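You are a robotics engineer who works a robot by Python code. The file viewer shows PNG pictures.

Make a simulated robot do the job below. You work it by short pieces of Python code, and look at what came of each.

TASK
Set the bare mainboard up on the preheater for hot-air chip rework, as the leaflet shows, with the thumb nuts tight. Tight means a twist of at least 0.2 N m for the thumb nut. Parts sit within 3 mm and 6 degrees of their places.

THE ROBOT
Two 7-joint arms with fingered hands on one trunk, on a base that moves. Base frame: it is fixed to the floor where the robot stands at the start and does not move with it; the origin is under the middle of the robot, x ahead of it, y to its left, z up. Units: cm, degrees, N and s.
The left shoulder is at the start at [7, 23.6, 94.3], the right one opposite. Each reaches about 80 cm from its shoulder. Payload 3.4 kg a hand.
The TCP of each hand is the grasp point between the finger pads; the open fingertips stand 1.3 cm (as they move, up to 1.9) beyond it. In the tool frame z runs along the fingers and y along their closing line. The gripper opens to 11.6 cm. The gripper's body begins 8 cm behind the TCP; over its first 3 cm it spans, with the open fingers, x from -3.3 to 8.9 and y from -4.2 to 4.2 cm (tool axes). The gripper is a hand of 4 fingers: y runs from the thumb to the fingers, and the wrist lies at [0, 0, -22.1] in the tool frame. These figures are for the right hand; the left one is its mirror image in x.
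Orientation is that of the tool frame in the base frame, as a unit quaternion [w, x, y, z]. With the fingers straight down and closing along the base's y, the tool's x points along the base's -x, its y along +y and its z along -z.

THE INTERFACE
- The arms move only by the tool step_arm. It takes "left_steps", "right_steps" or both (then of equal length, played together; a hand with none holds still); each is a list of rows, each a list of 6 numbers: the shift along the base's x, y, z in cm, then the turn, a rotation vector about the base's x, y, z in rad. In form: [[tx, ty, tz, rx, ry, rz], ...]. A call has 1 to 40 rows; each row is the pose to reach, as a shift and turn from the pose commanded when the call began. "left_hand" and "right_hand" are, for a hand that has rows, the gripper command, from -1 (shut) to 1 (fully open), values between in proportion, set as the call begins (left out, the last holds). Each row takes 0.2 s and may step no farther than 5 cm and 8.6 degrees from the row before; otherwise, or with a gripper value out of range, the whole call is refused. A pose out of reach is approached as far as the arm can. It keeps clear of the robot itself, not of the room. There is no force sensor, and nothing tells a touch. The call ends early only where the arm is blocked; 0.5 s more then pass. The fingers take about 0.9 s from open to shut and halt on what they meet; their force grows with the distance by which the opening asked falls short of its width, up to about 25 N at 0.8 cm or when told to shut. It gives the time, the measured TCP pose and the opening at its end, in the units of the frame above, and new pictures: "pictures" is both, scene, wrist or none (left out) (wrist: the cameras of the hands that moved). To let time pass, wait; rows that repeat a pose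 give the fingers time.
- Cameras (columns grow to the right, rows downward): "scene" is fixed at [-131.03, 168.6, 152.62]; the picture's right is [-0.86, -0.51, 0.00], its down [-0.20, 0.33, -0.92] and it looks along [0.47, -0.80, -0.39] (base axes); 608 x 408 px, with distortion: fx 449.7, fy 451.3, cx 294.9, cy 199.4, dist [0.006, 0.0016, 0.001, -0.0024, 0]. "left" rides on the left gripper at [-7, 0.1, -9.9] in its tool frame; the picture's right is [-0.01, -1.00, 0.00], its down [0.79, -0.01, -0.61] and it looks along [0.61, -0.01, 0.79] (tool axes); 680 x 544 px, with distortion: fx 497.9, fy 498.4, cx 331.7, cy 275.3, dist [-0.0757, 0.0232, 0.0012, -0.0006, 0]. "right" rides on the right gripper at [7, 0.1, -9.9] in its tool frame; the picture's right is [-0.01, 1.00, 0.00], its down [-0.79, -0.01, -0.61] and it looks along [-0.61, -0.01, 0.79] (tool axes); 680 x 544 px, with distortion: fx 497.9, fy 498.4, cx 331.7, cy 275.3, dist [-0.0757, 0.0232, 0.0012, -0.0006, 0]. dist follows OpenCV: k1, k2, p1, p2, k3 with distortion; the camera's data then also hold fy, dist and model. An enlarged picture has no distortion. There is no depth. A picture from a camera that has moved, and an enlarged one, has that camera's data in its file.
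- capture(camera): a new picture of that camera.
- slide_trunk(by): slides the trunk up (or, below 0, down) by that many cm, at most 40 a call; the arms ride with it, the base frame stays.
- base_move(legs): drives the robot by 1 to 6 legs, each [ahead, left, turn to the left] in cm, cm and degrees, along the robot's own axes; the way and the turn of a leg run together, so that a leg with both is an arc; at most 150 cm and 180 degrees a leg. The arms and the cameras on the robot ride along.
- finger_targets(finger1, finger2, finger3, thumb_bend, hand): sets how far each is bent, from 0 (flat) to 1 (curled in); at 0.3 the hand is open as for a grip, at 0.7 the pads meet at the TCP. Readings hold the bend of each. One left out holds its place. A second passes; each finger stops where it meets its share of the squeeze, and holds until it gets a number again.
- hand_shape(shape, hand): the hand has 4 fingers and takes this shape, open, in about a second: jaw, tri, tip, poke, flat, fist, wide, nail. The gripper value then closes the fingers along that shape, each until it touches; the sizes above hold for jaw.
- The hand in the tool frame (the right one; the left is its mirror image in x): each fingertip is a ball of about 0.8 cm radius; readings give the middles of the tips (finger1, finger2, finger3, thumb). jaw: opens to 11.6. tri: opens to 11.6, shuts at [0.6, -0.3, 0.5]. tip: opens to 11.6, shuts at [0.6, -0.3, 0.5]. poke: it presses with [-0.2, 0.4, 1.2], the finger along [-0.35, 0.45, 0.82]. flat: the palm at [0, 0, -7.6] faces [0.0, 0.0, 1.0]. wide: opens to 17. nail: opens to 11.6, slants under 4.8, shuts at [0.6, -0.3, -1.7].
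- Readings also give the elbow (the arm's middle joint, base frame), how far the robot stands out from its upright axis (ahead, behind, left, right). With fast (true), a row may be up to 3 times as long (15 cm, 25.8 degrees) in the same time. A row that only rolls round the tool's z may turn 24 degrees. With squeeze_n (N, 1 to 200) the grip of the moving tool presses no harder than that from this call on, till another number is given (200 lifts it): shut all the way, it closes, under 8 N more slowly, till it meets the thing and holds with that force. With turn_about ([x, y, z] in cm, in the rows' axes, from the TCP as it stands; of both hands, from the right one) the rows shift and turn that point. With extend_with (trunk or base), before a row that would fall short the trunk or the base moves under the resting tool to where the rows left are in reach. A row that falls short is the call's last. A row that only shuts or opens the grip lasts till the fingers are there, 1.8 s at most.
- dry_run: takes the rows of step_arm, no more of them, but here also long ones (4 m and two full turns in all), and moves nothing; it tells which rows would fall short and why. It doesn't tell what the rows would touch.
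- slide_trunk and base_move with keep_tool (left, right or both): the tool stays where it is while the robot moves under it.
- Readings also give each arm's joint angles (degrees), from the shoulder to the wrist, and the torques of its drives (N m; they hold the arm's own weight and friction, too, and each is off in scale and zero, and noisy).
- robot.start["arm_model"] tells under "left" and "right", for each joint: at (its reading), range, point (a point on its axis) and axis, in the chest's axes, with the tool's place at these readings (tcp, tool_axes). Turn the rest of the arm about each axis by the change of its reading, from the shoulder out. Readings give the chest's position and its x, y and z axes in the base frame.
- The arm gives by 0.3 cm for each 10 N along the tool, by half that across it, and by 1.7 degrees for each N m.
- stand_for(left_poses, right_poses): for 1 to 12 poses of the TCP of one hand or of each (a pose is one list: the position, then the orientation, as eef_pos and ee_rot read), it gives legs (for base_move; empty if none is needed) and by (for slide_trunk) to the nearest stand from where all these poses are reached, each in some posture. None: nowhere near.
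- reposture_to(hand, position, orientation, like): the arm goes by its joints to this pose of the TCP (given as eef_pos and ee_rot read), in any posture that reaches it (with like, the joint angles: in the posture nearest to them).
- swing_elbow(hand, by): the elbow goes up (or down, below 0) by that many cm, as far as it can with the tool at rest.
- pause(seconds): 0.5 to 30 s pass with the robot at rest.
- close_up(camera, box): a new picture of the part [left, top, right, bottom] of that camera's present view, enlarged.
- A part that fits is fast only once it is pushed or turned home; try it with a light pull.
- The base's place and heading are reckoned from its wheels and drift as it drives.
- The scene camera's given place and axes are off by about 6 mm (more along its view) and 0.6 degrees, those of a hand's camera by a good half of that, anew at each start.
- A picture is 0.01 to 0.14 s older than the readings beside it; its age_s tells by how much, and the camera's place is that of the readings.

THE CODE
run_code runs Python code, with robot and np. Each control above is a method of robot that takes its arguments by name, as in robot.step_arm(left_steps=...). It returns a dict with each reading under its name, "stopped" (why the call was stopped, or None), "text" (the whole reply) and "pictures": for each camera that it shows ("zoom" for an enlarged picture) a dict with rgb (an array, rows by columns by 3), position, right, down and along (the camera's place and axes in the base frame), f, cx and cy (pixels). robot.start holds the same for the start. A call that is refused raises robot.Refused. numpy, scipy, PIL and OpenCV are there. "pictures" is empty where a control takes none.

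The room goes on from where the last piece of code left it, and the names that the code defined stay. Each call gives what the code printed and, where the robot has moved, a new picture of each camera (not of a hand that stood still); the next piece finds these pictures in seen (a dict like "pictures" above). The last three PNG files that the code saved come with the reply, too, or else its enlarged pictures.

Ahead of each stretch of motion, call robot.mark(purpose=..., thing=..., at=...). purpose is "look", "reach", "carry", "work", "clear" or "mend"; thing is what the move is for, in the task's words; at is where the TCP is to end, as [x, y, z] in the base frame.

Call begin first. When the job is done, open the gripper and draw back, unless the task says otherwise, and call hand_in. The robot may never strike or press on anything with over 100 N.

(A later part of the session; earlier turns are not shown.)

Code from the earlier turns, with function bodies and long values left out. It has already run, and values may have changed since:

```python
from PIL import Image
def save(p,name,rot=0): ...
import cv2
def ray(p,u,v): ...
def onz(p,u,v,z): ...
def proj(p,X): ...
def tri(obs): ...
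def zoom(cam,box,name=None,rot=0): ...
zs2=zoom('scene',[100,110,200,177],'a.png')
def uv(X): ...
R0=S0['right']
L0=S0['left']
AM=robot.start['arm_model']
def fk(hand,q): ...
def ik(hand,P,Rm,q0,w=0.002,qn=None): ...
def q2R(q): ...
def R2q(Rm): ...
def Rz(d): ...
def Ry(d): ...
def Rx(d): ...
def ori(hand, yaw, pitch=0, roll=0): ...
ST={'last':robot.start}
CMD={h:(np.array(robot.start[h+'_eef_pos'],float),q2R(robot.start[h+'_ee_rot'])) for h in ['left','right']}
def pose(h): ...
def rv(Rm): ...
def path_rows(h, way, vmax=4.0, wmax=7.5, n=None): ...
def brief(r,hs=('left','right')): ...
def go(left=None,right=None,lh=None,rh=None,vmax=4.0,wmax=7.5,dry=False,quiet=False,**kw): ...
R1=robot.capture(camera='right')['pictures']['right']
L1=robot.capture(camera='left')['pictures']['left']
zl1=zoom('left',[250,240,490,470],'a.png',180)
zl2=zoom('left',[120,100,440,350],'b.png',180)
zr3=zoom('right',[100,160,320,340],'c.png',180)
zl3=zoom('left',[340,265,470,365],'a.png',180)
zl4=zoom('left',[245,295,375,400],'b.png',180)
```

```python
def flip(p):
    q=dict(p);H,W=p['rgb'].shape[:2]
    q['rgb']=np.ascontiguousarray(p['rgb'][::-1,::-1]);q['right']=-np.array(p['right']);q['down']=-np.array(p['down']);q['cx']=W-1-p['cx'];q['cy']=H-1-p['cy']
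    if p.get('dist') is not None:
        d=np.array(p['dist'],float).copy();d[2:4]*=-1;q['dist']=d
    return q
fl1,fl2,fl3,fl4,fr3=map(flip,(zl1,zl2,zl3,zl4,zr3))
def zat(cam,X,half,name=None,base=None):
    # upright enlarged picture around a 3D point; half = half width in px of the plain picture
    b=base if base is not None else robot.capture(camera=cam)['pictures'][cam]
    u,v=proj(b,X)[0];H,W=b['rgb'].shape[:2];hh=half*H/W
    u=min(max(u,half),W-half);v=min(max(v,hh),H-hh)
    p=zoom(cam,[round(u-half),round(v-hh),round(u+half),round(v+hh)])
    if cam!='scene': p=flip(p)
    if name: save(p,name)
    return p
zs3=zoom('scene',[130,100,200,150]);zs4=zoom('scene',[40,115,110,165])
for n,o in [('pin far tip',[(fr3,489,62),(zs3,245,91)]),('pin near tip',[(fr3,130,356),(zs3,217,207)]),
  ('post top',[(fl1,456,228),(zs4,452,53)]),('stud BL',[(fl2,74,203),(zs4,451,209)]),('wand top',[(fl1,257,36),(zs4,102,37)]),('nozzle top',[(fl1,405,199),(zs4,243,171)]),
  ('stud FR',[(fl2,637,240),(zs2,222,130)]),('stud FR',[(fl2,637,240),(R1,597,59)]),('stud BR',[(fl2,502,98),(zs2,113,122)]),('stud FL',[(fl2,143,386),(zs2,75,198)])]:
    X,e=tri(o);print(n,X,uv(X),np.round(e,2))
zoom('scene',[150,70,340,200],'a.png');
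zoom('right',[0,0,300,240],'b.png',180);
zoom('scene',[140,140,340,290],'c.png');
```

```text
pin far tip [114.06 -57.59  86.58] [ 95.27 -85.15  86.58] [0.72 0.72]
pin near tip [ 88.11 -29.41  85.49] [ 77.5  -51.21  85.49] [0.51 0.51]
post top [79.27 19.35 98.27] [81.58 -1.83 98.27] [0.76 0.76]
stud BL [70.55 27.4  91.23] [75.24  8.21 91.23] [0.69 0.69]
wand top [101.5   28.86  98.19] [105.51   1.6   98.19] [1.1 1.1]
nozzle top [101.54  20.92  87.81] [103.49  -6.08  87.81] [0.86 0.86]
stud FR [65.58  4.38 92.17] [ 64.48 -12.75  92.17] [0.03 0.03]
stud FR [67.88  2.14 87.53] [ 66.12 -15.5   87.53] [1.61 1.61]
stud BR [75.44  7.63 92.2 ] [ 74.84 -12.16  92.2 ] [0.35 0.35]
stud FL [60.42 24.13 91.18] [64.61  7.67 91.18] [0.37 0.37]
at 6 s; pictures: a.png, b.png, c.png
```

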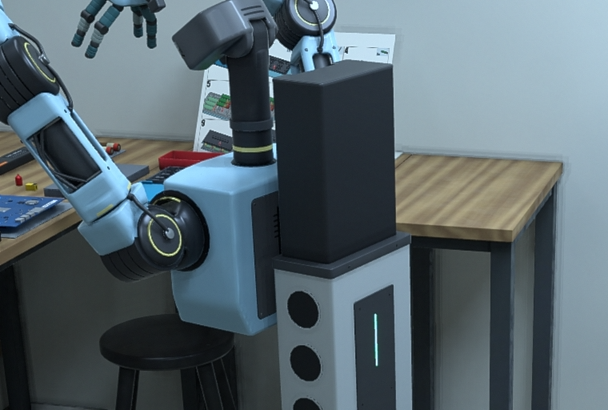

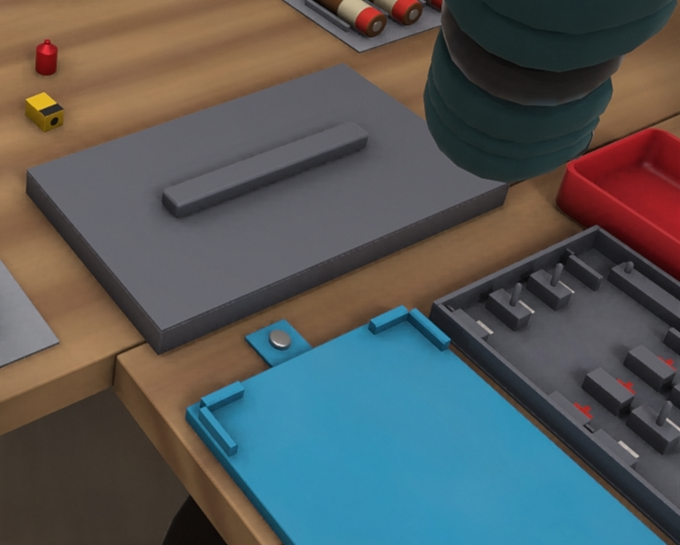

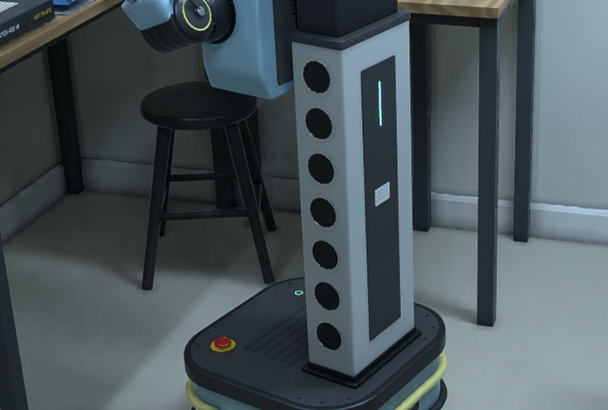

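```python
a=flip(zoom('right',[470,120,600,260]));save(a,'a.png')
b=flip(zoom('left',[100,235,250,355]));save(b,'b.png')
c=flip(zoom('right',[560,0,680,160]));save(c,'c.png')
zA,zB,zC=a,b,c
```

```text
at 6 s; pictures: a.png, b.png, c.png
```

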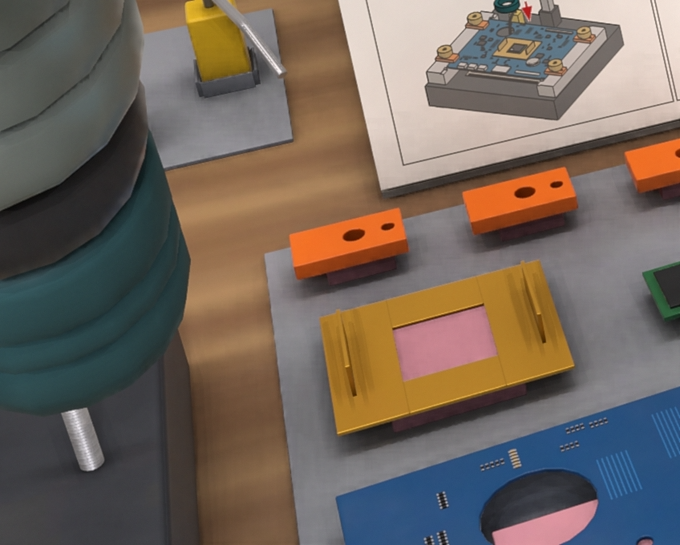

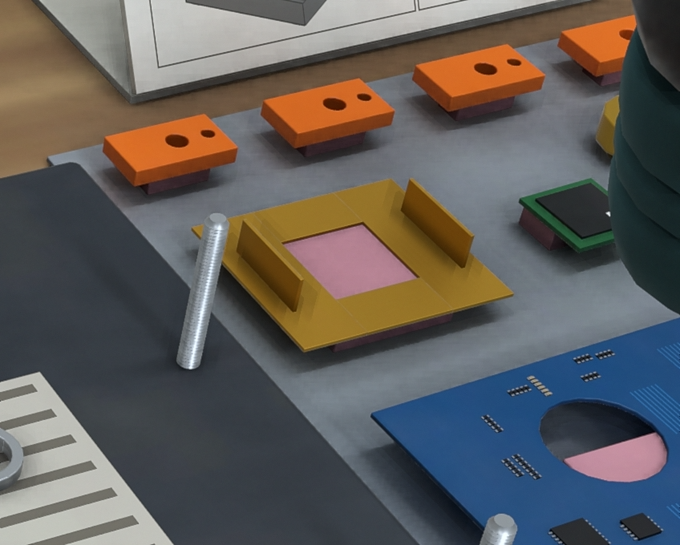

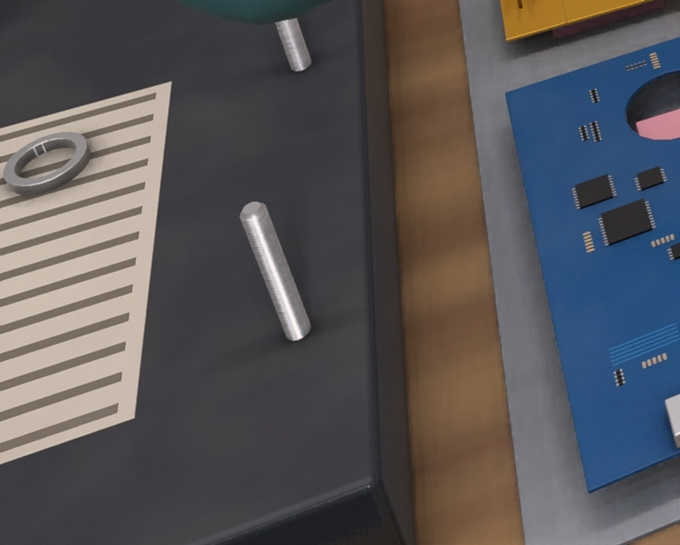

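```python
for n,o in [('clamp1 hole',[(zA,354,235),(zB,176,141)]),('clamp2 hole',[(zA,524,192),(zB,335,104)]),('mat BL',[(zA,265,255),(zB,48,158)]),('shield FL',[(zA,337,433),(zB,304,350)]),('shield FR',[(zA,574,367),(zB,513,294)]),
 ('board BL',[(zA,336,496),(zB,372,414)]),('leaflet',[(zA,384,192),(zB,133,99)]),('stud FR top',[(zC,253,210),(zB,502,523)]),('grill BR',[(zC,171,82),(zB,39,373)]),('grill FR',[(zC,134,418),(fl2,555,348)]),
 ('probe tip',[(zA,282,72),(fl4,656,178)]),('mat2 FR',[(zA,293,139),(fl4,629,265)]),('mat2 BR',[(zA,274,9),(fl1,547,211)])]:
    X,e=tri(o);print(n,X,uv(X),np.round(e,2))
for z in [82,82.5,83]:
    print(z,uv(onz(fr3,485,93,z)),uv(onz(fr3,129,397,z)),uv(onz(R0,237,418,z)))
```

```text
clamp1 hole [92.29  2.73 81.91] [ 89.85 -21.25  81.91] [0.08 0.08]
clamp2 hole [93.84 -2.66 82.06] [ 89.95 -26.86  82.06] [0.11 0.11]
mat BL [93.71  6.25 80.37] [ 92.14 -18.21  80.37] [0.05 0.05]
shield FL [82.69  1.31 81.6 ] [ 80.21 -20.13  81.6 ] [0.06 0.06]
shield FR [84.72 -5.27 81.65] [ 80.47 -27.02  81.65] [0.14 0.14]
board BL [79.37  0.53 82.19] [ 76.8  -20.03  82.19] [0.06 0.06]
leaflet [96.81  2.87 80.47] [ 94.25 -22.28  80.47] [0.03 0.03]
stud FR top [68.22  2.8  89.35] [ 66.62 -14.95  89.35] [0.08 0.08]
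grill BR [78.51  9.87 84.73] [ 78.39 -10.78  84.73] [0.03 0.03]
grill FR [66.14  5.98 84.89] [ 65.43 -11.34  84.89] [0.02 0.02]
probe tip [100.83   6.75  83.46] [ 99.14 -19.58  83.46] [0.03 0.03]
mat2 FR [101.3    7.1   80.24] [ 99.68 -19.36  80.24] [0.05 0.05]
mat2 BR [111.57  10.21  80.37] [110.41 -19.01  80.37] [0.01 0.01]
82 [ 98.34 -88.82  82.  ] [ 78.39 -52.15  82.  ] [ 78.82 -52.39  82.  ]
82.5 [ 97.47 -87.97  82.5 ] [ 77.79 -51.79  82.5 ] [ 78.21 -52.06  82.5 ]
83 [ 96.6  -87.13  83.  ] [ 77.18 -51.43  83.  ] [ 77.6  -51.72  83.  ]
at 6 s; pictures: none, as the robot has not moved
```

```python
th=np.radians(17);U=np.array([np.cos(th),np.sin(th)]);V=np.array([-np.sin(th),np.cos(th)])
def W(u,v,z): return np.r_[u*U+v*V,z]
ZT=80.1
zs5=zoom('scene',[140,140,340,290]);zs6=zoom('scene',[150,70,340,200])
for n,X in [('stool f1',onz(zs5,147,289,0)),('f2',onz(zs5,268,282,0)),('f3',onz(zs5,272,231,0)),('f4',onz(zs5,162,235,0)),('side leg',onz(zs5,486,324,0)),('side leg',onz(zs5,422,230,0)),
 ('stool foot R0',onz(R0,286,110,0)),('stool foot R0',onz(R0,196,5,0)),('leg foot R',onz(R0,518,45,0)),('leg foot R',onz(R0,521,25,0)),
 ('corner',onz(R1,249,63,ZT)),('edge',onz(R0,560,208,ZT)),('edge',onz(L1,300,35,ZT)),('side edge',onz(R0,80,30,ZT)),('side table end',onz(zs6,513,232,ZT)),
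 ('far pin',onz(fr3,485,93,ZT)),('near pin',onz(fr3,129,397,ZT)),('near pin R0',onz(R0,237,418,ZT)),
 ('ring FL',onz(fl2,287,376,85.05)),('ring BR',onz(fl2,390,208,85.05)),('stud FL',onz(fl2,149,457,84.7)),('stud BL',onz(fl2,82,272,84.7)),('stud BR',onz(fl2,490,165,84.7)),('stud FR',onz(fl2,613,311,84.7)),
 ('post base',onz(fl2,243,148,84.7)),('post base',onz(fl2,268,143,84.7)),('post base',onz(fl2,232,135,84.7)),('pre BL',onz(fl2,14,168,84.7)),('pre BR',onz(fl2,437,72,84.7)),('pre FR',onz(zC,370,487,84.7)),('pre FL',onz(L1,366,72,84.7))]:
    print(n,X,uv(X))
for z in [55,60,65]: print('seat',z,uv(onz(zs5,198,100,z)))
for z in [82.1,82.4,82.7]:
    print(z)
    for n,x,y in [('r2 BL',105,270),('r2 FL',129,351),('r2 hole L',290,267),('r1 BL',186,385),('r1 FL',209,479),('r1 hole L',381,386)]: print(' ',n,uv(onz(fl3,x,y,z)))
    for n,x,y in [('r2 BR',337,289),('r2 FR',382,356),('r2 hole R',202,350),('r1 BR',459,402),('r1 FR',499,459)]: print(' ',n,uv(onz(fl4,x,y,z)))
print('r2 FL bottom',uv(onz(fl3,141,423,ZT)))
```

```text
stool f1 [ 79.39 -33.41   0.  ] [ 66.15 -55.16   0.  ]
f2 [ 54.85 -52.23   0.  ] [ 37.19 -65.99   0.  ]
f3 [ 72.96 -76.93   0.  ] [ 47.28 -94.9    0.  ]
f4 [ 98.07 -59.18   0.  ] [ 76.48 -85.27   0.  ]
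side leg [ -4.68 -62.12   0.  ] [-22.64 -58.04   0.  ]
side leg [ 36.62 -99.04   0.  ] [   6.06 -105.41    0.  ]
stool foot R0 [ 76.57 -28.66   0.  ] [ 64.85 -49.79   0.  ]
stool foot R0 [ 52.12 -47.28   0.  ] [ 36.02 -60.45   0.  ]
leg foot R [61.34 26.59  0.  ] [66.44  7.49  0.  ]
leg foot R [56.96 26.44  0.  ] [62.2   8.63  0.  ]
corner [ 68.17 -27.96  80.1 ] [ 57.02 -46.67  80.1 ]
edge [59.23  5.58 80.1 ] [ 58.28 -11.99  80.1 ]
edge [54.56 18.46 80.1 ] [57.57  1.7  80.1 ]
side edge [ 42.24 -37.2   80.1 ] [ 29.52 -47.93  80.1 ]
side table end [ -7.98 -60.21  80.1 ] [-25.23 -55.25  80.1 ]
far pin [122.   -62.58  80.1 ] [ 98.37 -95.52  80.1 ]
near pin [ 91.81 -30.82  80.1 ] [ 78.79 -56.31  80.1 ]
near pin R0 [ 92.25 -30.82  80.1 ] [ 79.21 -56.44  80.1 ]
ring FL [64.98 18.08 85.05] [67.43 -1.71 85.05]
ring BR [75.32 11.91 85.05] [ 75.51 -10.64  85.05]
stud FL [61.42 24.   84.7 ] [65.75  4.99 84.7 ]
stud BL [71.82 27.35 84.7 ] [76.67  5.16 84.7 ]
stud BR [78.84  5.86 84.7 ] [ 77.11 -17.44  84.7 ]
stud FR [68.35  2.58 84.7 ] [ 66.12 -17.51  84.7 ]
post base [80.78 19.1  84.7 ] [82.83 -5.35 84.7 ]
post base [81.15 17.7  84.7 ] [82.78 -6.8  84.7 ]
post base [81.93 19.65 84.7 ] [84.09 -5.16 84.7 ]
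pre BL [79.59 31.46 84.7 ] [85.31  6.82 84.7 ]
pre BR [87.43  7.05 84.7 ] [ 85.67 -18.82  84.7 ]
pre FR [63.51 -0.22 84.7 ] [ 60.67 -18.78  84.7 ]
pre FL [55.7  23.69 84.7 ] [60.19  6.37 84.7 ]
seat 55 [ 45.29 -50.83  55.  ]
seat 60 [ 39.08 -38.    60.  ]
seat 65 [ 32.86 -25.18  65.  ]
82.1
  r2 BL [97.6   7.01 82.1 ]
  r2 FL [94.04  7.01 82.1 ]
  r2 hole L [96.17  2.52 82.1 ]
  r1 BL [92.25  5.94 82.1 ]
  r1 FL [88.62  6.08 82.1 ]
  r1 hole L [90.66  1.49 82.1 ]
  r2 BR [ 97.99 -13.14  82.1 ]
  r2 FR [ 94.54 -13.08  82.1 ]
  r2 hole R [96.4  -8.61 82.1 ]
  r1 BR [ 91.91 -14.19  82.1 ]
  r1 FR [ 89.28 -14.16  82.1 ]
82.4
  r2 BL [97.17  7.04 82.4 ]
  r2 FL [93.64  7.03 82.4 ]
  r2 hole L [95.76  2.58 82.4 ]
  r1 BL [91.87  5.97 82.4 ]
  r1 FL [88.26  6.11 82.4 ]
  r1 hole L [90.29  1.56 82.4 ]
  r2 BR [ 97.57 -12.96  82.4 ]
  r2 FR [ 94.14 -12.9   82.4 ]
  r2 hole R [95.98 -8.47 82.4 ]
  r1 BR [ 91.53 -14.    82.4 ]
  r1 FR [ 88.92 -13.97  82.4 ]
82.7
  r2 BL [96.75  7.06 82.7 ]
  r2 FL [93.24  7.06 82.7 ]
  r2 hole L [95.34  2.64 82.7 ]
  r1 BL [91.48  6.   82.7 ]
  r1 FL [87.9   6.14 82.7 ]
  r1 hole L [89.92  1.62 82.7 ]
  r2 BR [ 97.14 -12.78  82.7 ]
  r2 FR [ 93.74 -12.73  82.7 ]
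  r2 hole R [95.57 -8.32 82.7 ]
  r1 BR [ 91.15 -13.82  82.7 ]
  r1 FR [ 88.56 -13.78  82.7 ]
r2 FL bottom [93.68  7.06 80.1 ]
at 6 s; pictures: 041_zoom.png, 042_zoom.png
```

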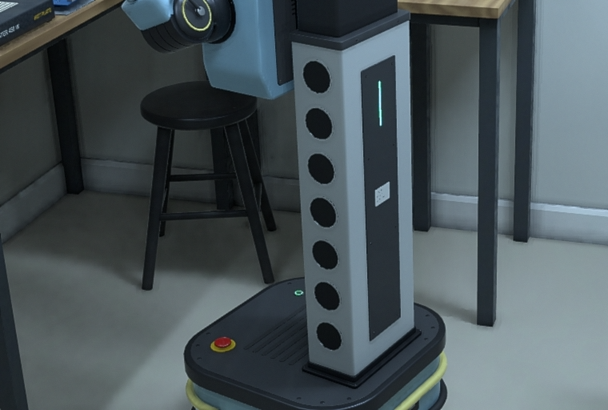

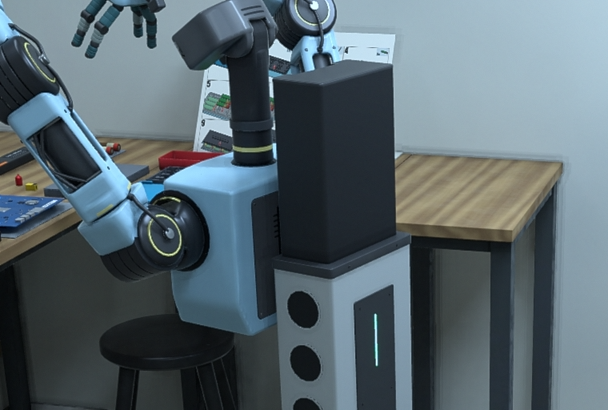

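```python
th=np.radians(18);U=np.array([np.cos(th),np.sin(th)]);V=np.array([-np.sin(th),np.cos(th)])
print('chest corner',tri([(L0,390,312),(zs6,178,316)]))
print('column front-left',tri([(L0,375,200),(zs5,308,366)]))
print('base FL',tri([(L0,374,110),(zs5,223,342)]))
for n,x,y in [('bumper left',326,110),('bumper front',430,48),('right',537,110)]:
    for z in [12,18,24]: print(n,z,onz(L0,x,y,z))
farpin=np.array([122.0,-62.58,81.6]);print(uv(farpin),uv(np.array([76.57,-28.66,0])),uv(np.array([56.96,26.44,0])),uv(np.array([68.17,-27.96,0])))
def test(hand,bu,bv,hd,zs,P,Rw,q0=None):
    B=W(bu,bv,zs);Rb=Rz(hd)
    q,e=ik(hand,Rb.T@(P-B),Rb.T@Rw,np.array(AM[hand]['at']) if q0 is None else np.array(q0))
    return q.round(0),round(e,2),uv(Rb@fk(hand,q)[2][3]+B).round(0)
for bu in [44,48,52]:
  for zs in [104,110]:
    for tilt in [20,30,40,50]:
        print(bu,zs,tilt,test('right',bu,-22.5,18,zs,farpin,ori('right',-32,tilt)),test('right',bu,-22.5,18,zs,farpin,ori('right',148,-tilt),[120,20,-120,40,150,-70,110]))
```

```text
chest corner (array([10.25, 14.29, 81.79]), [0.7823357146526949, 0.7823357146526837])
column front-left (array([-5.71, 11.03, 27.29]), [0.915577459045263, 0.9155774590452754])
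base FL (array([14.05, 12.35, 27.25]), [1.0069724689832085, 1.0069724689832076])
bumper left 12 [ 9.4  22.57 12.  ]
bumper left 18 [11.45 22.52 18.  ]
bumper left 24 [13.5  22.47 24.  ]
bumper front 12 [23.08  0.75 12.  ]
bumper front 18 [24.39  1.88 18.  ]
bumper front 24 [25.7   3.02 24.  ]
right 12 [ 10.44 -25.31  12.  ]
right 18 [ 12.43 -22.76  18.  ]
right 24 [ 14.42 -20.22  24.  ]
[ 96.69 -97.22  81.6 ] [ 63.97 -50.92   0.  ] [62.34  7.54  0.  ] [ 56.19 -47.66   0.  ]
44 104 20 (array([  94.,   52., -142.,   11.,  136.,  -61.,  -84.]), np.float64(2.6), array([ 69., -67., 103.])) (array([  93.,   53., -131.,   11.,  125.,  -62.,   97.]), np.float64(2.6), array([ 69., -67., 103.]))
44 104 30 (array([ 100.,   55., -146.,   23.,  131.,  -49.,  -77.]), np.float64(0.0), array([ 68., -68., 105.])) (array([ 100.,   56., -145.,   23.,  129.,  -50.,  103.]), np.float64(0.0), array([ 68., -68., 105.]))
44 104 40 (array([ 114.,   68., -146.,   50.,   95.,  -37.,  -52.]), np.float64(0.0), array([ 63., -71., 107.])) (array([ 114.,   68., -146.,   50.,   95.,  -37.,  128.]), np.float64(0.0), array([ 63., -71., 107.]))
44 104 50 (array([ 118.,   74., -146.,   62.,   64.,  -32.,  -27.]), np.float64(0.0), array([ 60., -72., 106.])) (array([ 114.,   76., -139.,   62.,   62.,  -33.,  152.]), np.float64(0.0), array([ 59., -72., 105.]))
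44 110 20 (array([  85.,   51., -139.,   11.,  139.,  -55.,  -83.]), np.float64(3.02), array([ 69., -66., 106.])) (array([  84.,   52., -128.,   11.,  129.,  -56.,   97.]), np.float64(3.02), array([ 69., -66., 106.]))
44 110 30 (array([  84.,   51., -146.,   12.,  146.,  -46.,  -83.]), np.float64(0.31), array([ 69., -66., 106.])) (array([  83.,   51., -137.,   11.,  137.,  -46.,   98.]), np.float64(0.31), array([ 69., -66., 106.]))
44 110 40 (array([ 101.,   63., -146.,   44.,  104.,  -28.,  -52.]), np.float64(0.0), array([ 65., -70., 110.])) (array([ 101.,   63., -146.,   44.,  104.,  -28.,  128.]), np.float64(0.0), array([ 65., -70., 110.]))
44 110 50 (array([ 103.,   69., -146.,   56.,   62.,  -22.,  -14.]), np.float64(0.01), array([ 62., -71., 110.])) (array([  98.,   71., -137.,   56.,   59.,  -25.,  163.]), np.float64(0.01), array([ 62., -71., 110.]))
48 104 20 (array([  95.,   54., -146.,   12.,  140.,  -64.,  -87.]), np.float64(0.44), array([ 72., -67., 103.])) (array([  94.,   55., -139.,   11.,  134.,  -64.,   93.]), np.float64(0.44), array([ 72., -67., 103.]))
48 104 30 (array([ 118.,   70., -146.,   48.,  104.,  -48.,  -64.]), np.float64(0.0), array([ 65., -71., 107.])) (array([ 118.,   70., -146.,   48.,  104.,  -48.,  116.]), np.float64(0.0), array([ 65., -71., 107.]))
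48 104 40 (array([ 126.,   80., -146.,   63.,   77.,  -42.,  -47.]), np.float64(0.0), array([ 61., -73., 106.])) (array([ 121.,   81., -139.,   63.,   75.,  -43.,  133.]), np.float64(0.0), array([ 61., -73., 105.]))
48 104 50 (array([ 129.,   88., -146.,   73.,   53.,  -38.,  -29.]), np.float64(0.0), array([ 58., -73., 104.])) (array([ 113.,   88., -129.,   73.,   52.,  -39.,  150.]), np.float64(0.0), array([ 58., -73., 104.]))
48 110 20 (array([  86.,   54., -146.,   11.,  148.,  -57.,  -88.]), np.float64(0.84), array([ 72., -67., 106.])) (array([  85.,   55., -135.,   11.,  137.,  -58.,   93.]), np.float64(0.84), array([ 72., -67., 106.]))
48 110 30 (array([ 105.,   67., -146.,   43.,  115.,  -39.,  -67.]), np.float64(0.0), array([ 67., -71., 111.])) (array([ 105.,   67., -146.,   43.,  115.,  -39.,  113.]), np.float64(0.0), array([ 67., -71., 111.]))
48 110 40 (array([ 111.,   75., -146.,   59.,   82.,  -31.,  -42.]), np.float64(0.0), array([ 64., -72., 111.])) (array([ 111.,   75., -146.,   59.,   82.,  -31.,  138.]), np.float64(0.0), array([ 64., -72., 111.]))
48 110 50 (array([ 112.,   80., -146.,   68.,   49.,  -27.,  -13.]), np.float64(0.01), array([ 61., -73., 110.])) (array([ 101.,   82., -132.,   68.,   48.,  -29.,  164.]), np.float64(0.0), array([ 61., -73., 109.]))
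52 104 20 (array([ 118.,   70., -146.,   41.,  113.,  -59.,  -75.]), np.float64(0.0), array([ 69., -71., 107.])) (array([ 118.,   70., -146.,   41.,  113.,  -59.,  105.]), np.float64(0.0), array([ 69., -71., 107.]))
52 104 30 (array([ 133.,   84., -146.,   61.,   86.,  -53.,  -60.]), np.float64(0.0), array([ 64., -73., 105.])) (array([ 121.,   85., -132.,   61.,   83.,  -55.,  120.]), np.float64(0.0), array([ 64., -73., 105.]))
52 104 40 (array([ 141.,   95., -146.,   73.,   63.,  -51.,  -50.]), np.float64(0.0), array([ 60., -74., 102.])) (array([ 113.,   93., -121.,   73.,   65.,  -49.,  132.]), np.float64(0.0), array([ 60., -74., 103.]))
52 104 50 (array([ 140.,  103., -143.,   82.,   44.,  -46.,  -40.]), np.float64(0.0), array([ 58., -73.,  99.])) (array([ 112.,   98., -123.,   82.,   48.,  -42.,  147.]), np.float64(0.0), array([ 58., -74., 102.]))
52 110 20 (array([ 104.,   68., -146.,   37.,  125.,  -51.,  -78.]), np.float64(0.0), array([ 71., -71., 111.])) (array([ 104.,   68., -146.,   37.,  125.,  -51.,  102.]), np.float64(0.0), array([ 71., -71., 111.]))
52 110 30 (array([ 117.,   80., -146.,   57.,   95.,  -42.,  -59.]), np.float64(0.0), array([ 66., -73., 111.])) (array([ 117.,   80., -146.,   57.,   95.,  -42.,  121.]), np.float64(0.0), array([ 66., -73., 111.]))
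52 110 40 (array([ 122.,   88., -146.,   69.,   68.,  -36.,  -41.]), np.float64(0.0), array([ 62., -73., 109.])) (array([ 109.,   89., -132.,   69.,   68.,  -37.,  139.]), np.float64(0.0), array([ 62., -73., 109.]))
52 110 50 (array([ 122.,   94., -146.,   77.,   42.,  -32.,  -20.]), np.float64(0.0), array([ 60., -74., 108.])) (array([ 109.,   93., -134.,   77.,   42.,  -32.,  162.]), np.float64(0.0), array([ 60., -74., 108.]))
at 6 s; pictures: none, as the robot has not moved
```

```python
def sync(r):
    # after base/trunk moves the commanded poses ride along
    ST['last']=r
    for h in ['left','right']: CMD[h]=pose(h)
def leg_to(u,v,hd):
    x,y,h0=ST['last']['robot x, y, heading']
    d=Rz(-h0)[:2,:2]@(W(u,v,0)[:2]-np.array([x,y]));t=hd-h0
    k=1 if abs(t)<1e-3 else np.radians(t/2)/np.sin(np.radians(t/2))
    d=Rz(-t/2)[:2,:2]@d*k
    return [float(d[0]),float(d[1]),float(t)]
robot.mark(purpose='reach',thing='far support pin',at=[122,-62.6,81.7])
r=robot.slide_trunk(by=11);sync(r)
lg=leg_to(27,-21,18);print(lg)
r=robot.base_move(legs=[lg]);sync(r);print(r['text'])
print(uv(np.array(r['robot x, y, heading'])))
R2=robot.capture(camera='right')['pictures']['right'];L2=robot.capture(camera='left')['pictures']['left']
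```

```text
[30.401365513135946, -16.779671580566536, 18.0]
clock: 10.9
left_eef_pos: [70.12, 22.34, 124.05]
left_ee_rot: [-0.012, 0.987, 0.124, 0.102]
left_gripper_width: 11.58
left_shape: jaw
left_bend: [0.3, 0.3, 0.3, 0.3]
left_fingertips: [[-1.9, 6.58, 0.51], [1.89, 6.65, 0.54], [1.85, -6.59, 0.51], [-1.99, -6.56, 0.45]]
left_joint angles: [157.1, 24.4, -124.7, 59.3, -44.2, 109.6, 114.7]
left_joint torques: [7.77, -2.34, 3.09, -3.63, -0.09, -0.18, 0.0]
left_elbow: [40.68, 24.6, 128.46]
right_eef_pos: [83.54, -13.93, 124.94]
right_ee_rot: [0.216, -0.081, 0.973, 0.016]
right_gripper_width: 11.61
right_shape: jaw
right_bend: [0.3, 0.3, 0.3, 0.3]
right_fingertips: [[1.91, 6.51, 0.51], [-1.9, 6.6, 0.52], [-1.96, -6.6, 0.48], [1.94, -6.62, 0.53]]
right_joint angles: [157.8, 22.9, -118.0, 67.0, 126.0, -100.4, -46.2]
right_joint torques: [8.2, -2.06, 3.1, -2.84, -0.31, 0.39, -0.05]
right_elbow: [59.72, -37.01, 129.24]
trunk travel left (down, up): [-56.0, 38.0]
robot x, y, heading: [32.46, -11.79, 17.7]
stands out: [51.7, 26.3, 40.4, 39.6]
chest position: [32.94, -11.93, 105.19]
chest axes: [[0.9541, 0.2995, -0.0017], [-0.2995, 0.9541, -0.0002], [0.0016, 0.0008, 1.0]]
[ 27.23 -21.24  17.7 ]
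at 11 s; pictures: scene, right, left
```

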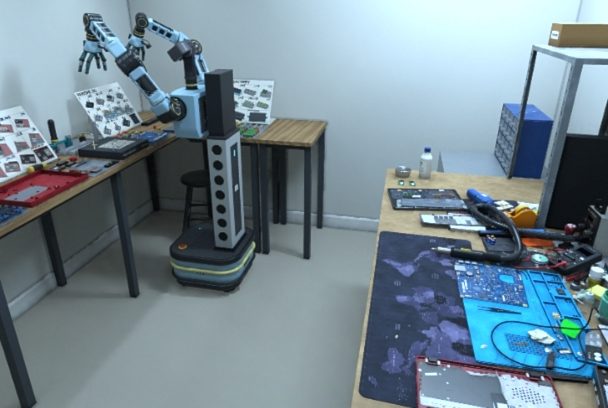

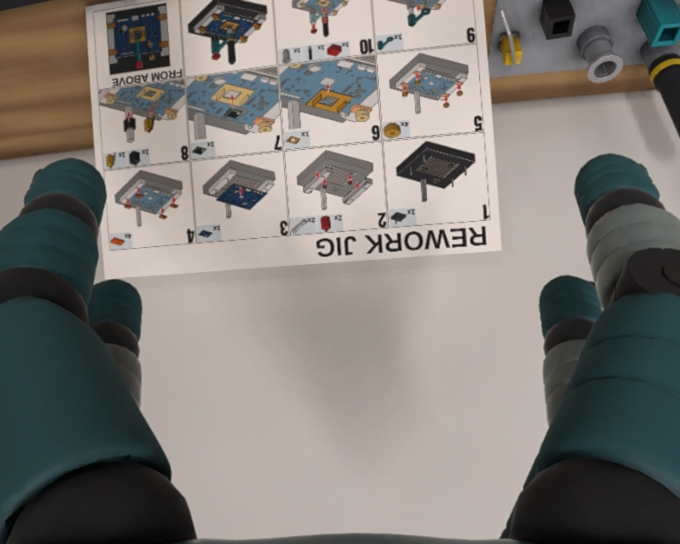

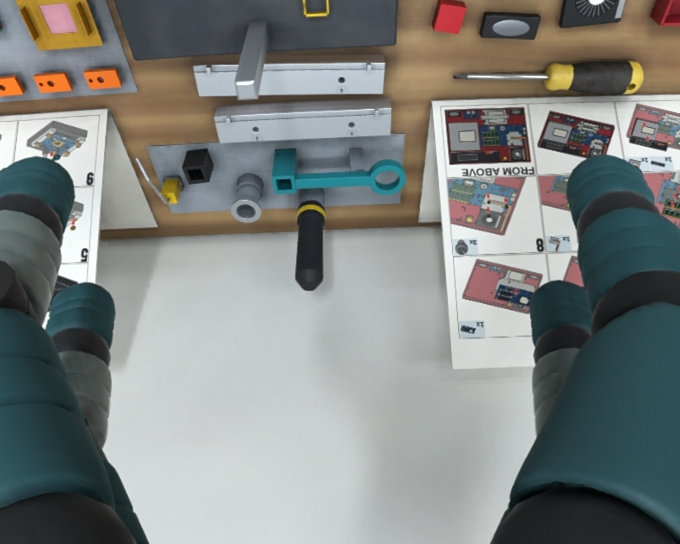

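```python
print('wall',uv(onz(L2,150,237,ZT)),uv(onz(L2,400,226,ZT)),uv(onz(R2,50,153,ZT)))
print('r2 hole L',uv(onz(L2,353,125,82.4)),'was',uv(onz(fl3,290,267,82.4)))
print('clamp1',uv(onz(L2,98,80,81.9)),'was',uv(np.array([92.29,2.73,81.9])))
print('leaflet top',uv(onz(R2,105,277,103)),uv(onz(R2,500,250,103)),tri([(R2,105,277),(R1,306,443)]),uv(tri([(R2,105,277),(R1,306,443)])[0]))
z2a=flip(zoom('right',[90,0,200,88]));save(z2a,'a.png')
z2b=flip(zoom('left',[125,100,275,230]));save(z2b,'b.png')
z2c=flip(zoom('left',[185,40,415,230]));save(z2c,'c.png')
z2d=flip(zoom('right',[480,0,680,130]))
```

```text
wall [114.92 -29.64  80.1 ] [114.7    7.25  80.1 ] [114.34 -88.76  80.1 ]
r2 hole L [96.31  0.82 82.4 ] was [95.79  0.91 82.4 ]
clamp1 [ 89.28 -26.62  81.9 ] was [ 88.62 -25.92  81.9 ]
leaflet top [113.73 -73.58 103.  ] [114.74 -26.27 103.  ] (array([124.67, -32.79, 106.04]), [0.03419694357105392, 0.034196943571041555]) [108.44 -69.71 106.04]
at 11 s; pictures: a.png, b.png, c.png
```

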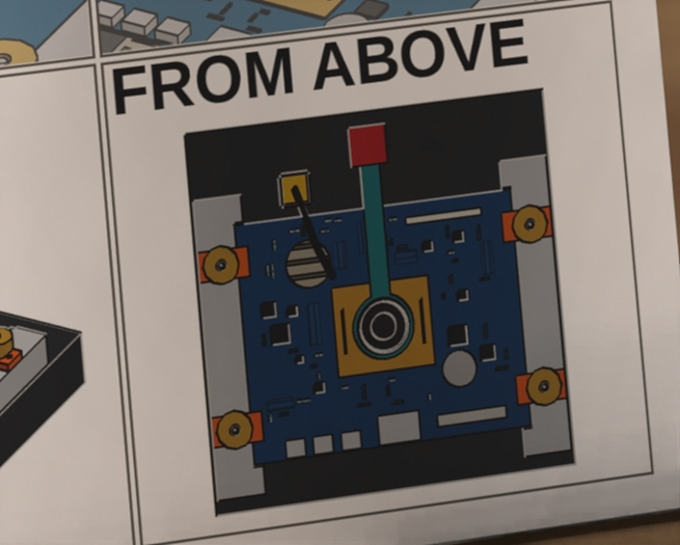

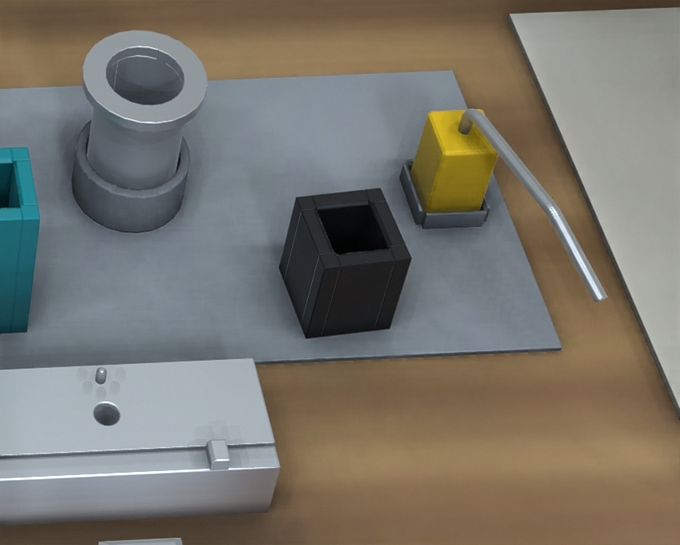

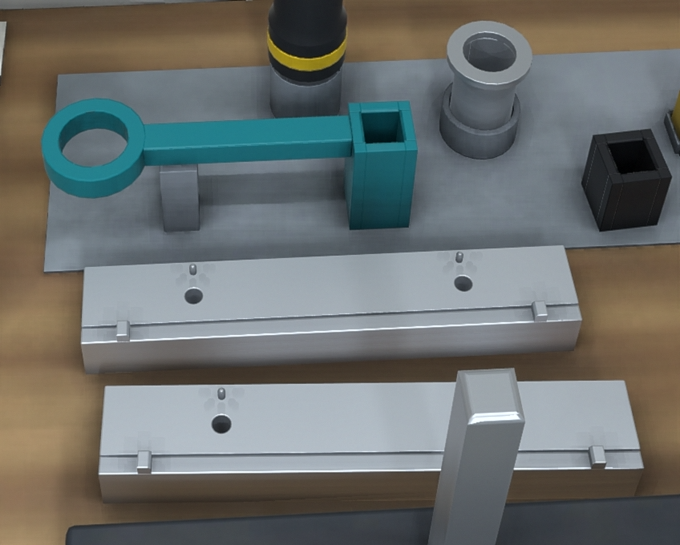

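```python
save(flip(zoom('right',[92,75,200,170])),'a.png')
save(flip(zoom('right',[180,60,290,165])),'b.png')
save(flip(zoom('right',[180,0,380,90])),'c.png')
```

```text
at 11 s; pictures: a.png, b.png, c.png
```

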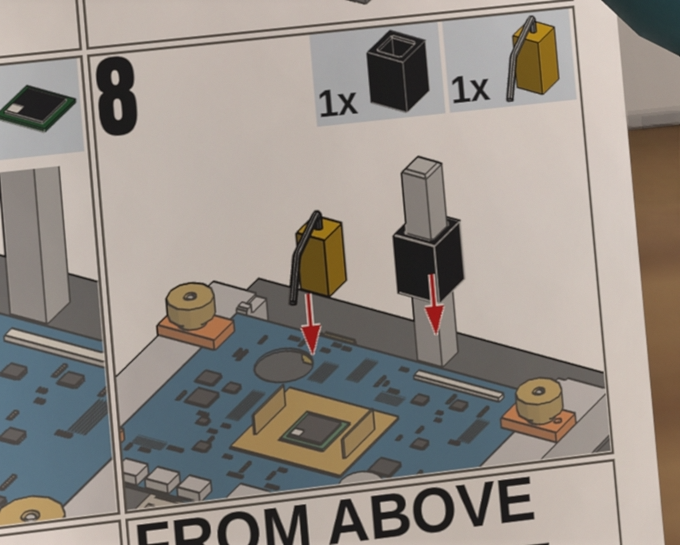

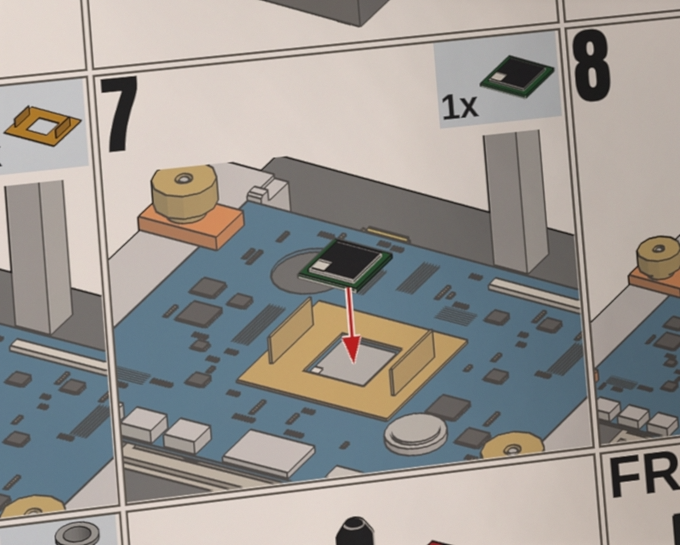

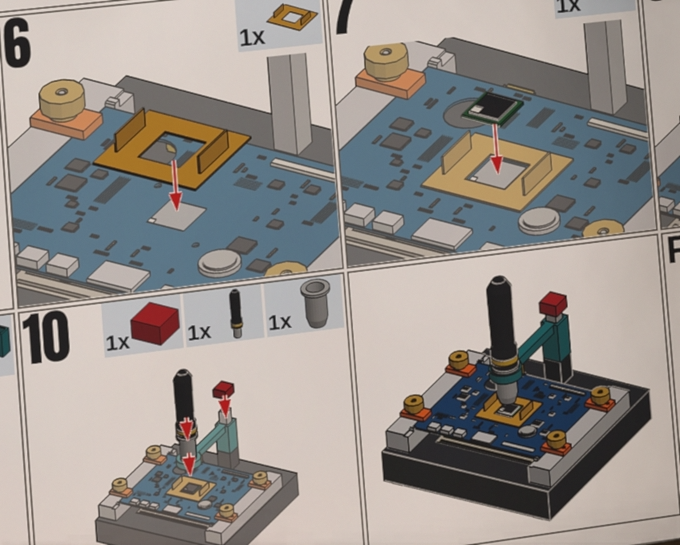

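```python
lg=leg_to(52,-21.6,18);print(lg)
r=robot.base_move(legs=[lg]);sync(r);print(r['stopped'],uv(np.array(r['robot x, y, heading'])),uv(CMD['right'][0]),uv(CMD['left'][0]))
r=robot.hand_shape(shape='tip',hand='right');ST['last']=r
print(r['right_fingertips'],r['right_bend'],r['right_gripper_width'])
Rp=ori('right',-30,20)
fp=W(97.3,-97.8,81.6)
wr=[(W(92,-72,112),ori('right',-15,22)),(fp-14*Rp[:,2],Rp)]
go(right=wr,dry=True)
go(right=wr+[(fp,Rp)],dry=True)
```

```text
[24.77289217725473, -0.291498235509157, 0.3000000000000007]
None [ 52.41 -21.71  17.5 ] [100.3  -39.28 124.89] [ 98.57  -0.75 123.76]
[[1.91, 6.51, 0.51], [-1.9, 6.6, 0.52], [-1.96, -6.6, 0.48], [1.94, -6.62, 0.53]] [0.3, 0.3, 0.3, 0.3] 11.61
17 rows every row is in reach
right fingertips at the last pose, as now bent (base frame): [[120.4, -54.1, 93.7], [123.5, -55.9, 95.0], [116.9, -67.3, 95.0], [113.8, -65.5, 93.7]]
20 rows every row is in reach
right fingertips at the last pose, as now bent (base frame): [[124.6, -56.5, 80.6], [127.6, -58.3, 81.9], [121.0, -69.7, 81.9], [117.9, -67.9, 80.6]]
at 14 s; pictures: scene, right, left
```

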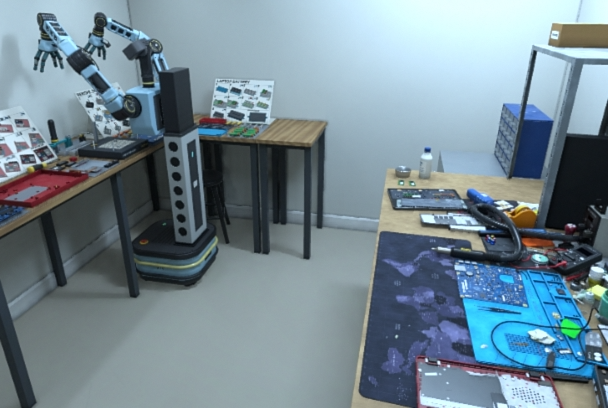

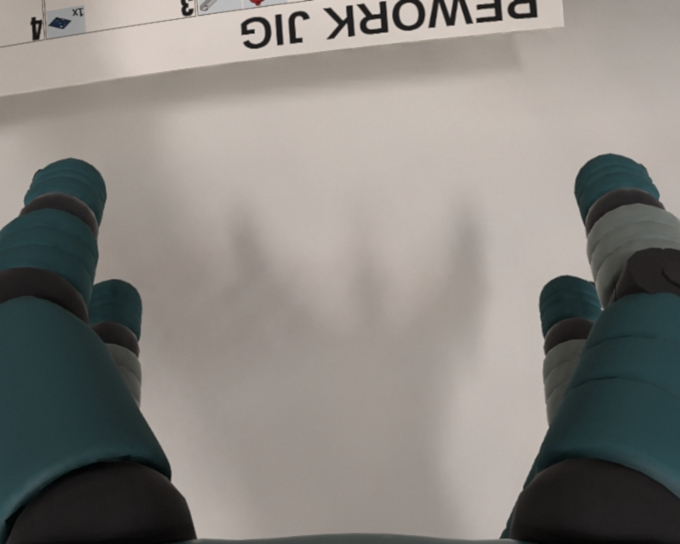

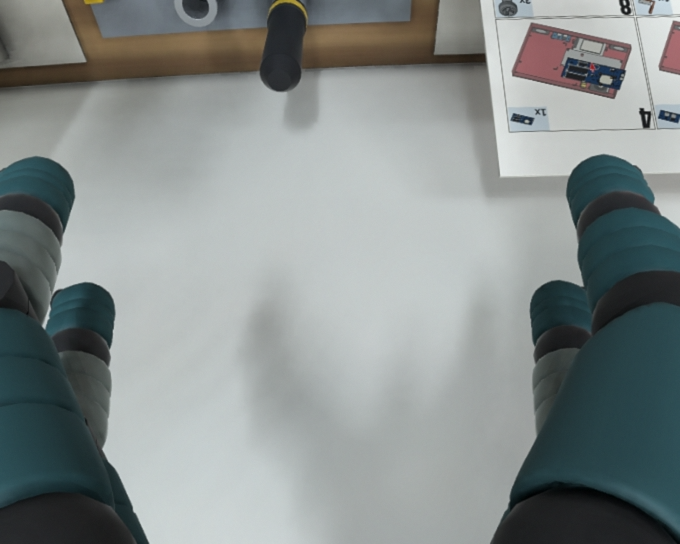

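```python
print('room corner',uv(onz(R1,188,340,ZT)))
def gv(w): return 2*w/11.6-1
r=go(right=wr,rh=gv(4.0))
print(r['right_fingertips'],r['right_bend'],r['right_gripper_width'])
VIEWS=[]
def cap(h,tag=''):
    p=robot.capture(camera=h)['pictures'][h];p['tcp']=pose(h);p['hand']=h;p['tag']=tag;p['base']=ST['last']['robot x, y, heading'];VIEWS.append(p);return p
R3=cap('right','farpin14')
z3=zat('right',fp,60,'a.png',R3)
zoom('scene',[100,85,190,145],'b.png');
```

```text
room corner [ 113.01 -104.14   80.1 ]
t 18.3 stopped None
right [118.66 -60.58  94.78] err [ 0.05 -0.03  0.02] rot err [ 0.19 -0.21 -0.08] w 3.89 q [135.1, 84.0, -120.1, 58.9, 79.0, -85.8, -69.8]
[[1.85, 2.8, 0.48], [-1.88, 2.84, 0.49], [-1.94, -2.83, 0.44], [2.02, -2.77, 0.51]] [0.56, 0.56, 0.56, 0.57] 3.89
at 18 s; pictures: scene, right, a.png, b.png
```

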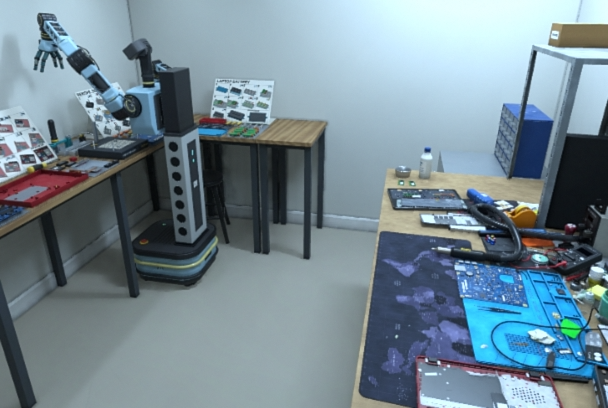

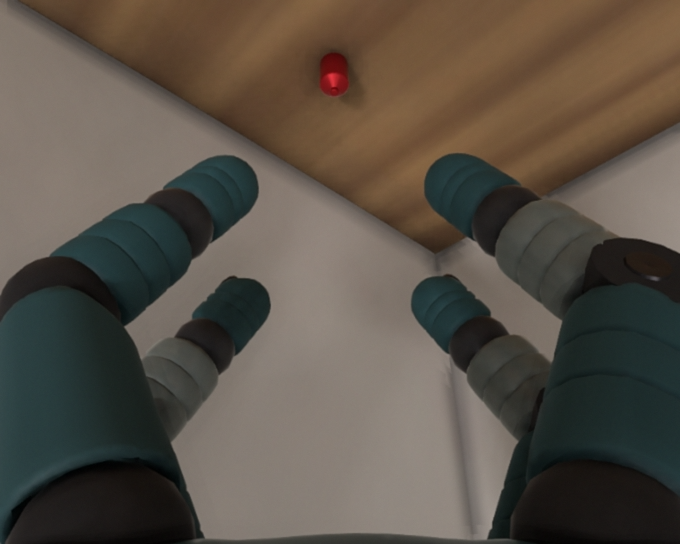

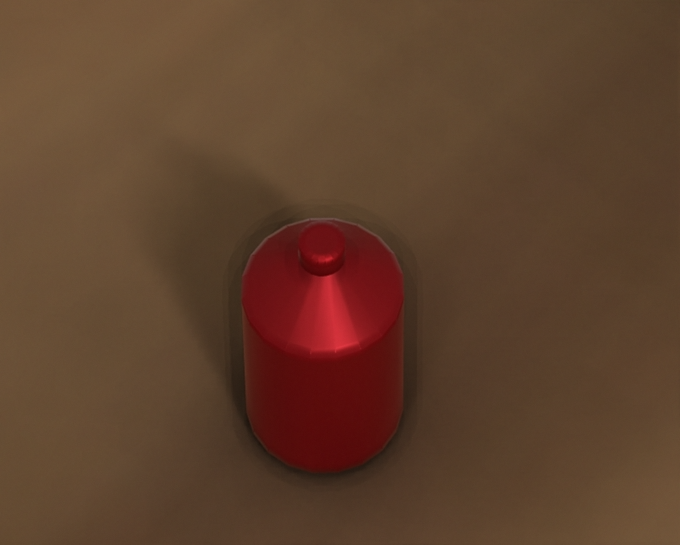

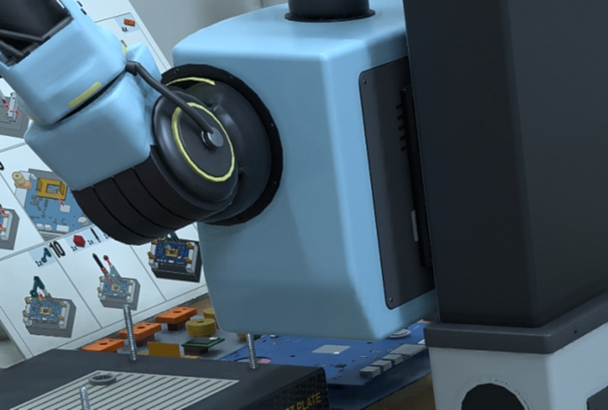

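```python
def intool(p,u,v,x=None,z=None,y=None,tcp=None):
    P,Rm=tcp or p['tcp'];o,d=ray(p,u,v);o=Rm.T@(o-P);d=Rm.T@d
    i,val=(0,x) if x is not None else ((2,z) if z is not None else (1,y))
    return o+d*(val-o[i])/d[i]
for n,u,v,x in [('thumb tip',225,188,1.95),('thumb j3',178,222,1.95),('thumb j2',58,310,1.95),('thumb j1',100,520,1.95),('f1 tip',458,186,1.9),('f1 j3',505,218,1.9),('f1 j2',640,290,1.9),('f1 j1',600,520,1.9),('f3 tip',243,303,-1.9),('f3 j3',205,343,-1.9),('f2 tip',438,302,-1.9),('f2 j3',476,343,-1.9)]:
    print(n,intool(R3,u,v,x=x))
print('wall',uv(onz(R3,10,8,ZT)),uv(onz(R3,300,178,ZT)),uv(onz(R3,436,254,ZT)),uv(onz(R3,670,130,ZT)))
# pin silhouette
def circ3(p,pts,z):
    X=np.array([onz(p,u,v,z) for u,v in pts])[:,:2]
    A=np.c_[2*X,np.ones(len(X))];s=np.linalg.lstsq(A,(X**2).sum(1),rcond=None)[0]
    c=s[:2];rr=np.sqrt(s[2]+c@c);return np.r_[c,z],rr,np.round(np.linalg.norm(X-c,axis=1)-rr,3)
print('bottom',circ3(z3,[(246,412),(268,453),(325,472),(380,453),(403,412)],ZT))
for z in [81.7,81.9,82.1,82.3]: print(circ3(z3,[(242,290),(265,337),(322,357),(380,337),(403,290),(322,217)],z))
for z in [82.4,82.6,82.8,83]: print(onz(z3,321,240,z))
```

```text
thumb tip [ 1.95 -2.44  0.28]
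thumb j3 [ 1.95 -3.16 -1.19]
thumb j2 [ 1.95 -4.48 -3.91]
thumb j1 [ 1.95 -2.5  -7.35]
f1 tip [1.9  2.9  0.38]
f1 j3 [ 1.9   3.6  -1.05]
f1 j2 [ 1.9   5.3  -3.44]
f1 j1 [ 1.9   2.92 -7.37]
f3 tip [-1.9  -2.55  0.75]
f3 j3 [-1.9  -3.31 -0.82]
f2 tip [-1.9   2.95  0.74]
f2 j3 [-1.9   3.66 -0.89]
wall [  84.29 -104.62   80.1 ] [ 100.91 -104.82   80.1 ] [ 113.75 -104.51   80.1 ] [114.19 -87.78  80.1 ]
bottom (array([122.62, -62.72,  80.1 ]), np.float64(0.6984869371686823), array([-0.  ,  0.01, -0.01,  0.01, -0.  ]))
(array([122.6 , -62.71,  81.7 ]), np.float64(0.6846459593528909), array([-0.  ,  0.  , -0.  ,  0.01, -0.01,  0.  ]))
(array([122.47, -62.63,  81.9 ]), np.float64(0.6777685514222749), array([-0.  ,  0.  , -0.  ,  0.01, -0.01,  0.  ]))
(array([122.35, -62.56,  82.1 ]), np.float64(0.6708911434829316), array([-0.  ,  0.  , -0.  ,  0.01, -0.01,  0.  ]))
(array([122.22, -62.49,  82.3 ]), np.float64(0.6640137355482866), array([-0.  ,  0.  , -0.  ,  0.01, -0.01,  0.  ]))
[122.54 -62.66  82.4 ]
[122.41 -62.59  82.6 ]
[122.27 -62.51  82.8 ]
[122.14 -62.44  83.  ]
at 18 s; pictures: none, as the robot has not moved
```

```python
def cam_tool(p):
    P,Rm=p['tcp'];return Rm.T@(p['position']-P),Rm.T@np.array([p['right'],p['down'],p['along']]).T
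for p in [R3]: print(cam_tool(p)[0].round(3),cam_tool(p)[1].round(4).tolist())
for nm,p in [('R0',R0),('L0',L0)]:
    h='right' if nm[0]=='R' else 'left'
    p['tcp']=(np.array(robot.start[h+'_eef_pos']),q2R(robot.start[h+'_ee_rot']));print(cam_tool(p)[0].round(3),cam_tool(p)[1].round(4).tolist())
zt1=zoom('right',[150,135,300,255]);zt2=zoom('right',[400,135,550,255]);zt3=zoom('right',[180,255,500,375])
def ann(p,pts=None,circles=None,lines=None,name='a.png',col=(255,0,255)):
    im=np.ascontiguousarray(p['rgb']).copy()
    if pts is not None:
        for u,v in proj(p,pts):
            if abs(u)<5000 and abs(v)<5000: cv2.drawMarker(im,(int(round(u)),int(round(v))),col,cv2.MARKER_CROSS,9,1)
    for L in (lines or []):
        q=proj(p,L)
        if np.abs(q).max()<2e4: cv2.polylines(im,[np.round(q*16).astype(np.int32)],False,col,1,cv2.LINE_AA,4)
    if name: Image.fromarray(im).save(name)
    return im
def circle(c,r,n=(0,0,1),k=40):
    n=np.array(n,float);n/=np.linalg.norm(n);a=np.cross(n,[1,0,0] if abs(n[0])<.9 else [0,1,0]);a/=np.linalg.norm(a);b=np.cross(n,a)
    t=np.linspace(0,2*np.pi,k+1)[:,None];return np.array(c)+r*(np.cos(t)*a+np.sin(t)*b)
P,Rm=pose('right');tips=[P+Rm@np.array(t) for t in ST['last']['right_fingertips']]
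for z,n in [(zt1,'a.png'),(zt2,'b.png'),(zt3,'c.png')]:
    ann(z,tips,lines=[circle(t,0.8,t-z['position']) for t in tips],name=n)
```

```text
[ 7.2   0.06 -9.9 ] [[-0.0104, -0.7946, -0.6071], [0.9999, -0.0076, -0.0072], [0.0012, -0.6071, 0.7946]]
[ 7.05  0.18 -9.83] [[-0.0105, -0.7942, -0.6076], [0.9999, -0.007, -0.0083], [0.0023, -0.6076, 0.7943]]
[-7.02  0.15 -9.83] [[-0.0112, 0.7948, 0.6068], [-1.0, -0.009, -0.0065], [0.0004, -0.6068, 0.7948]]
at 18 s; pictures: a.png, b.png, c.png
```

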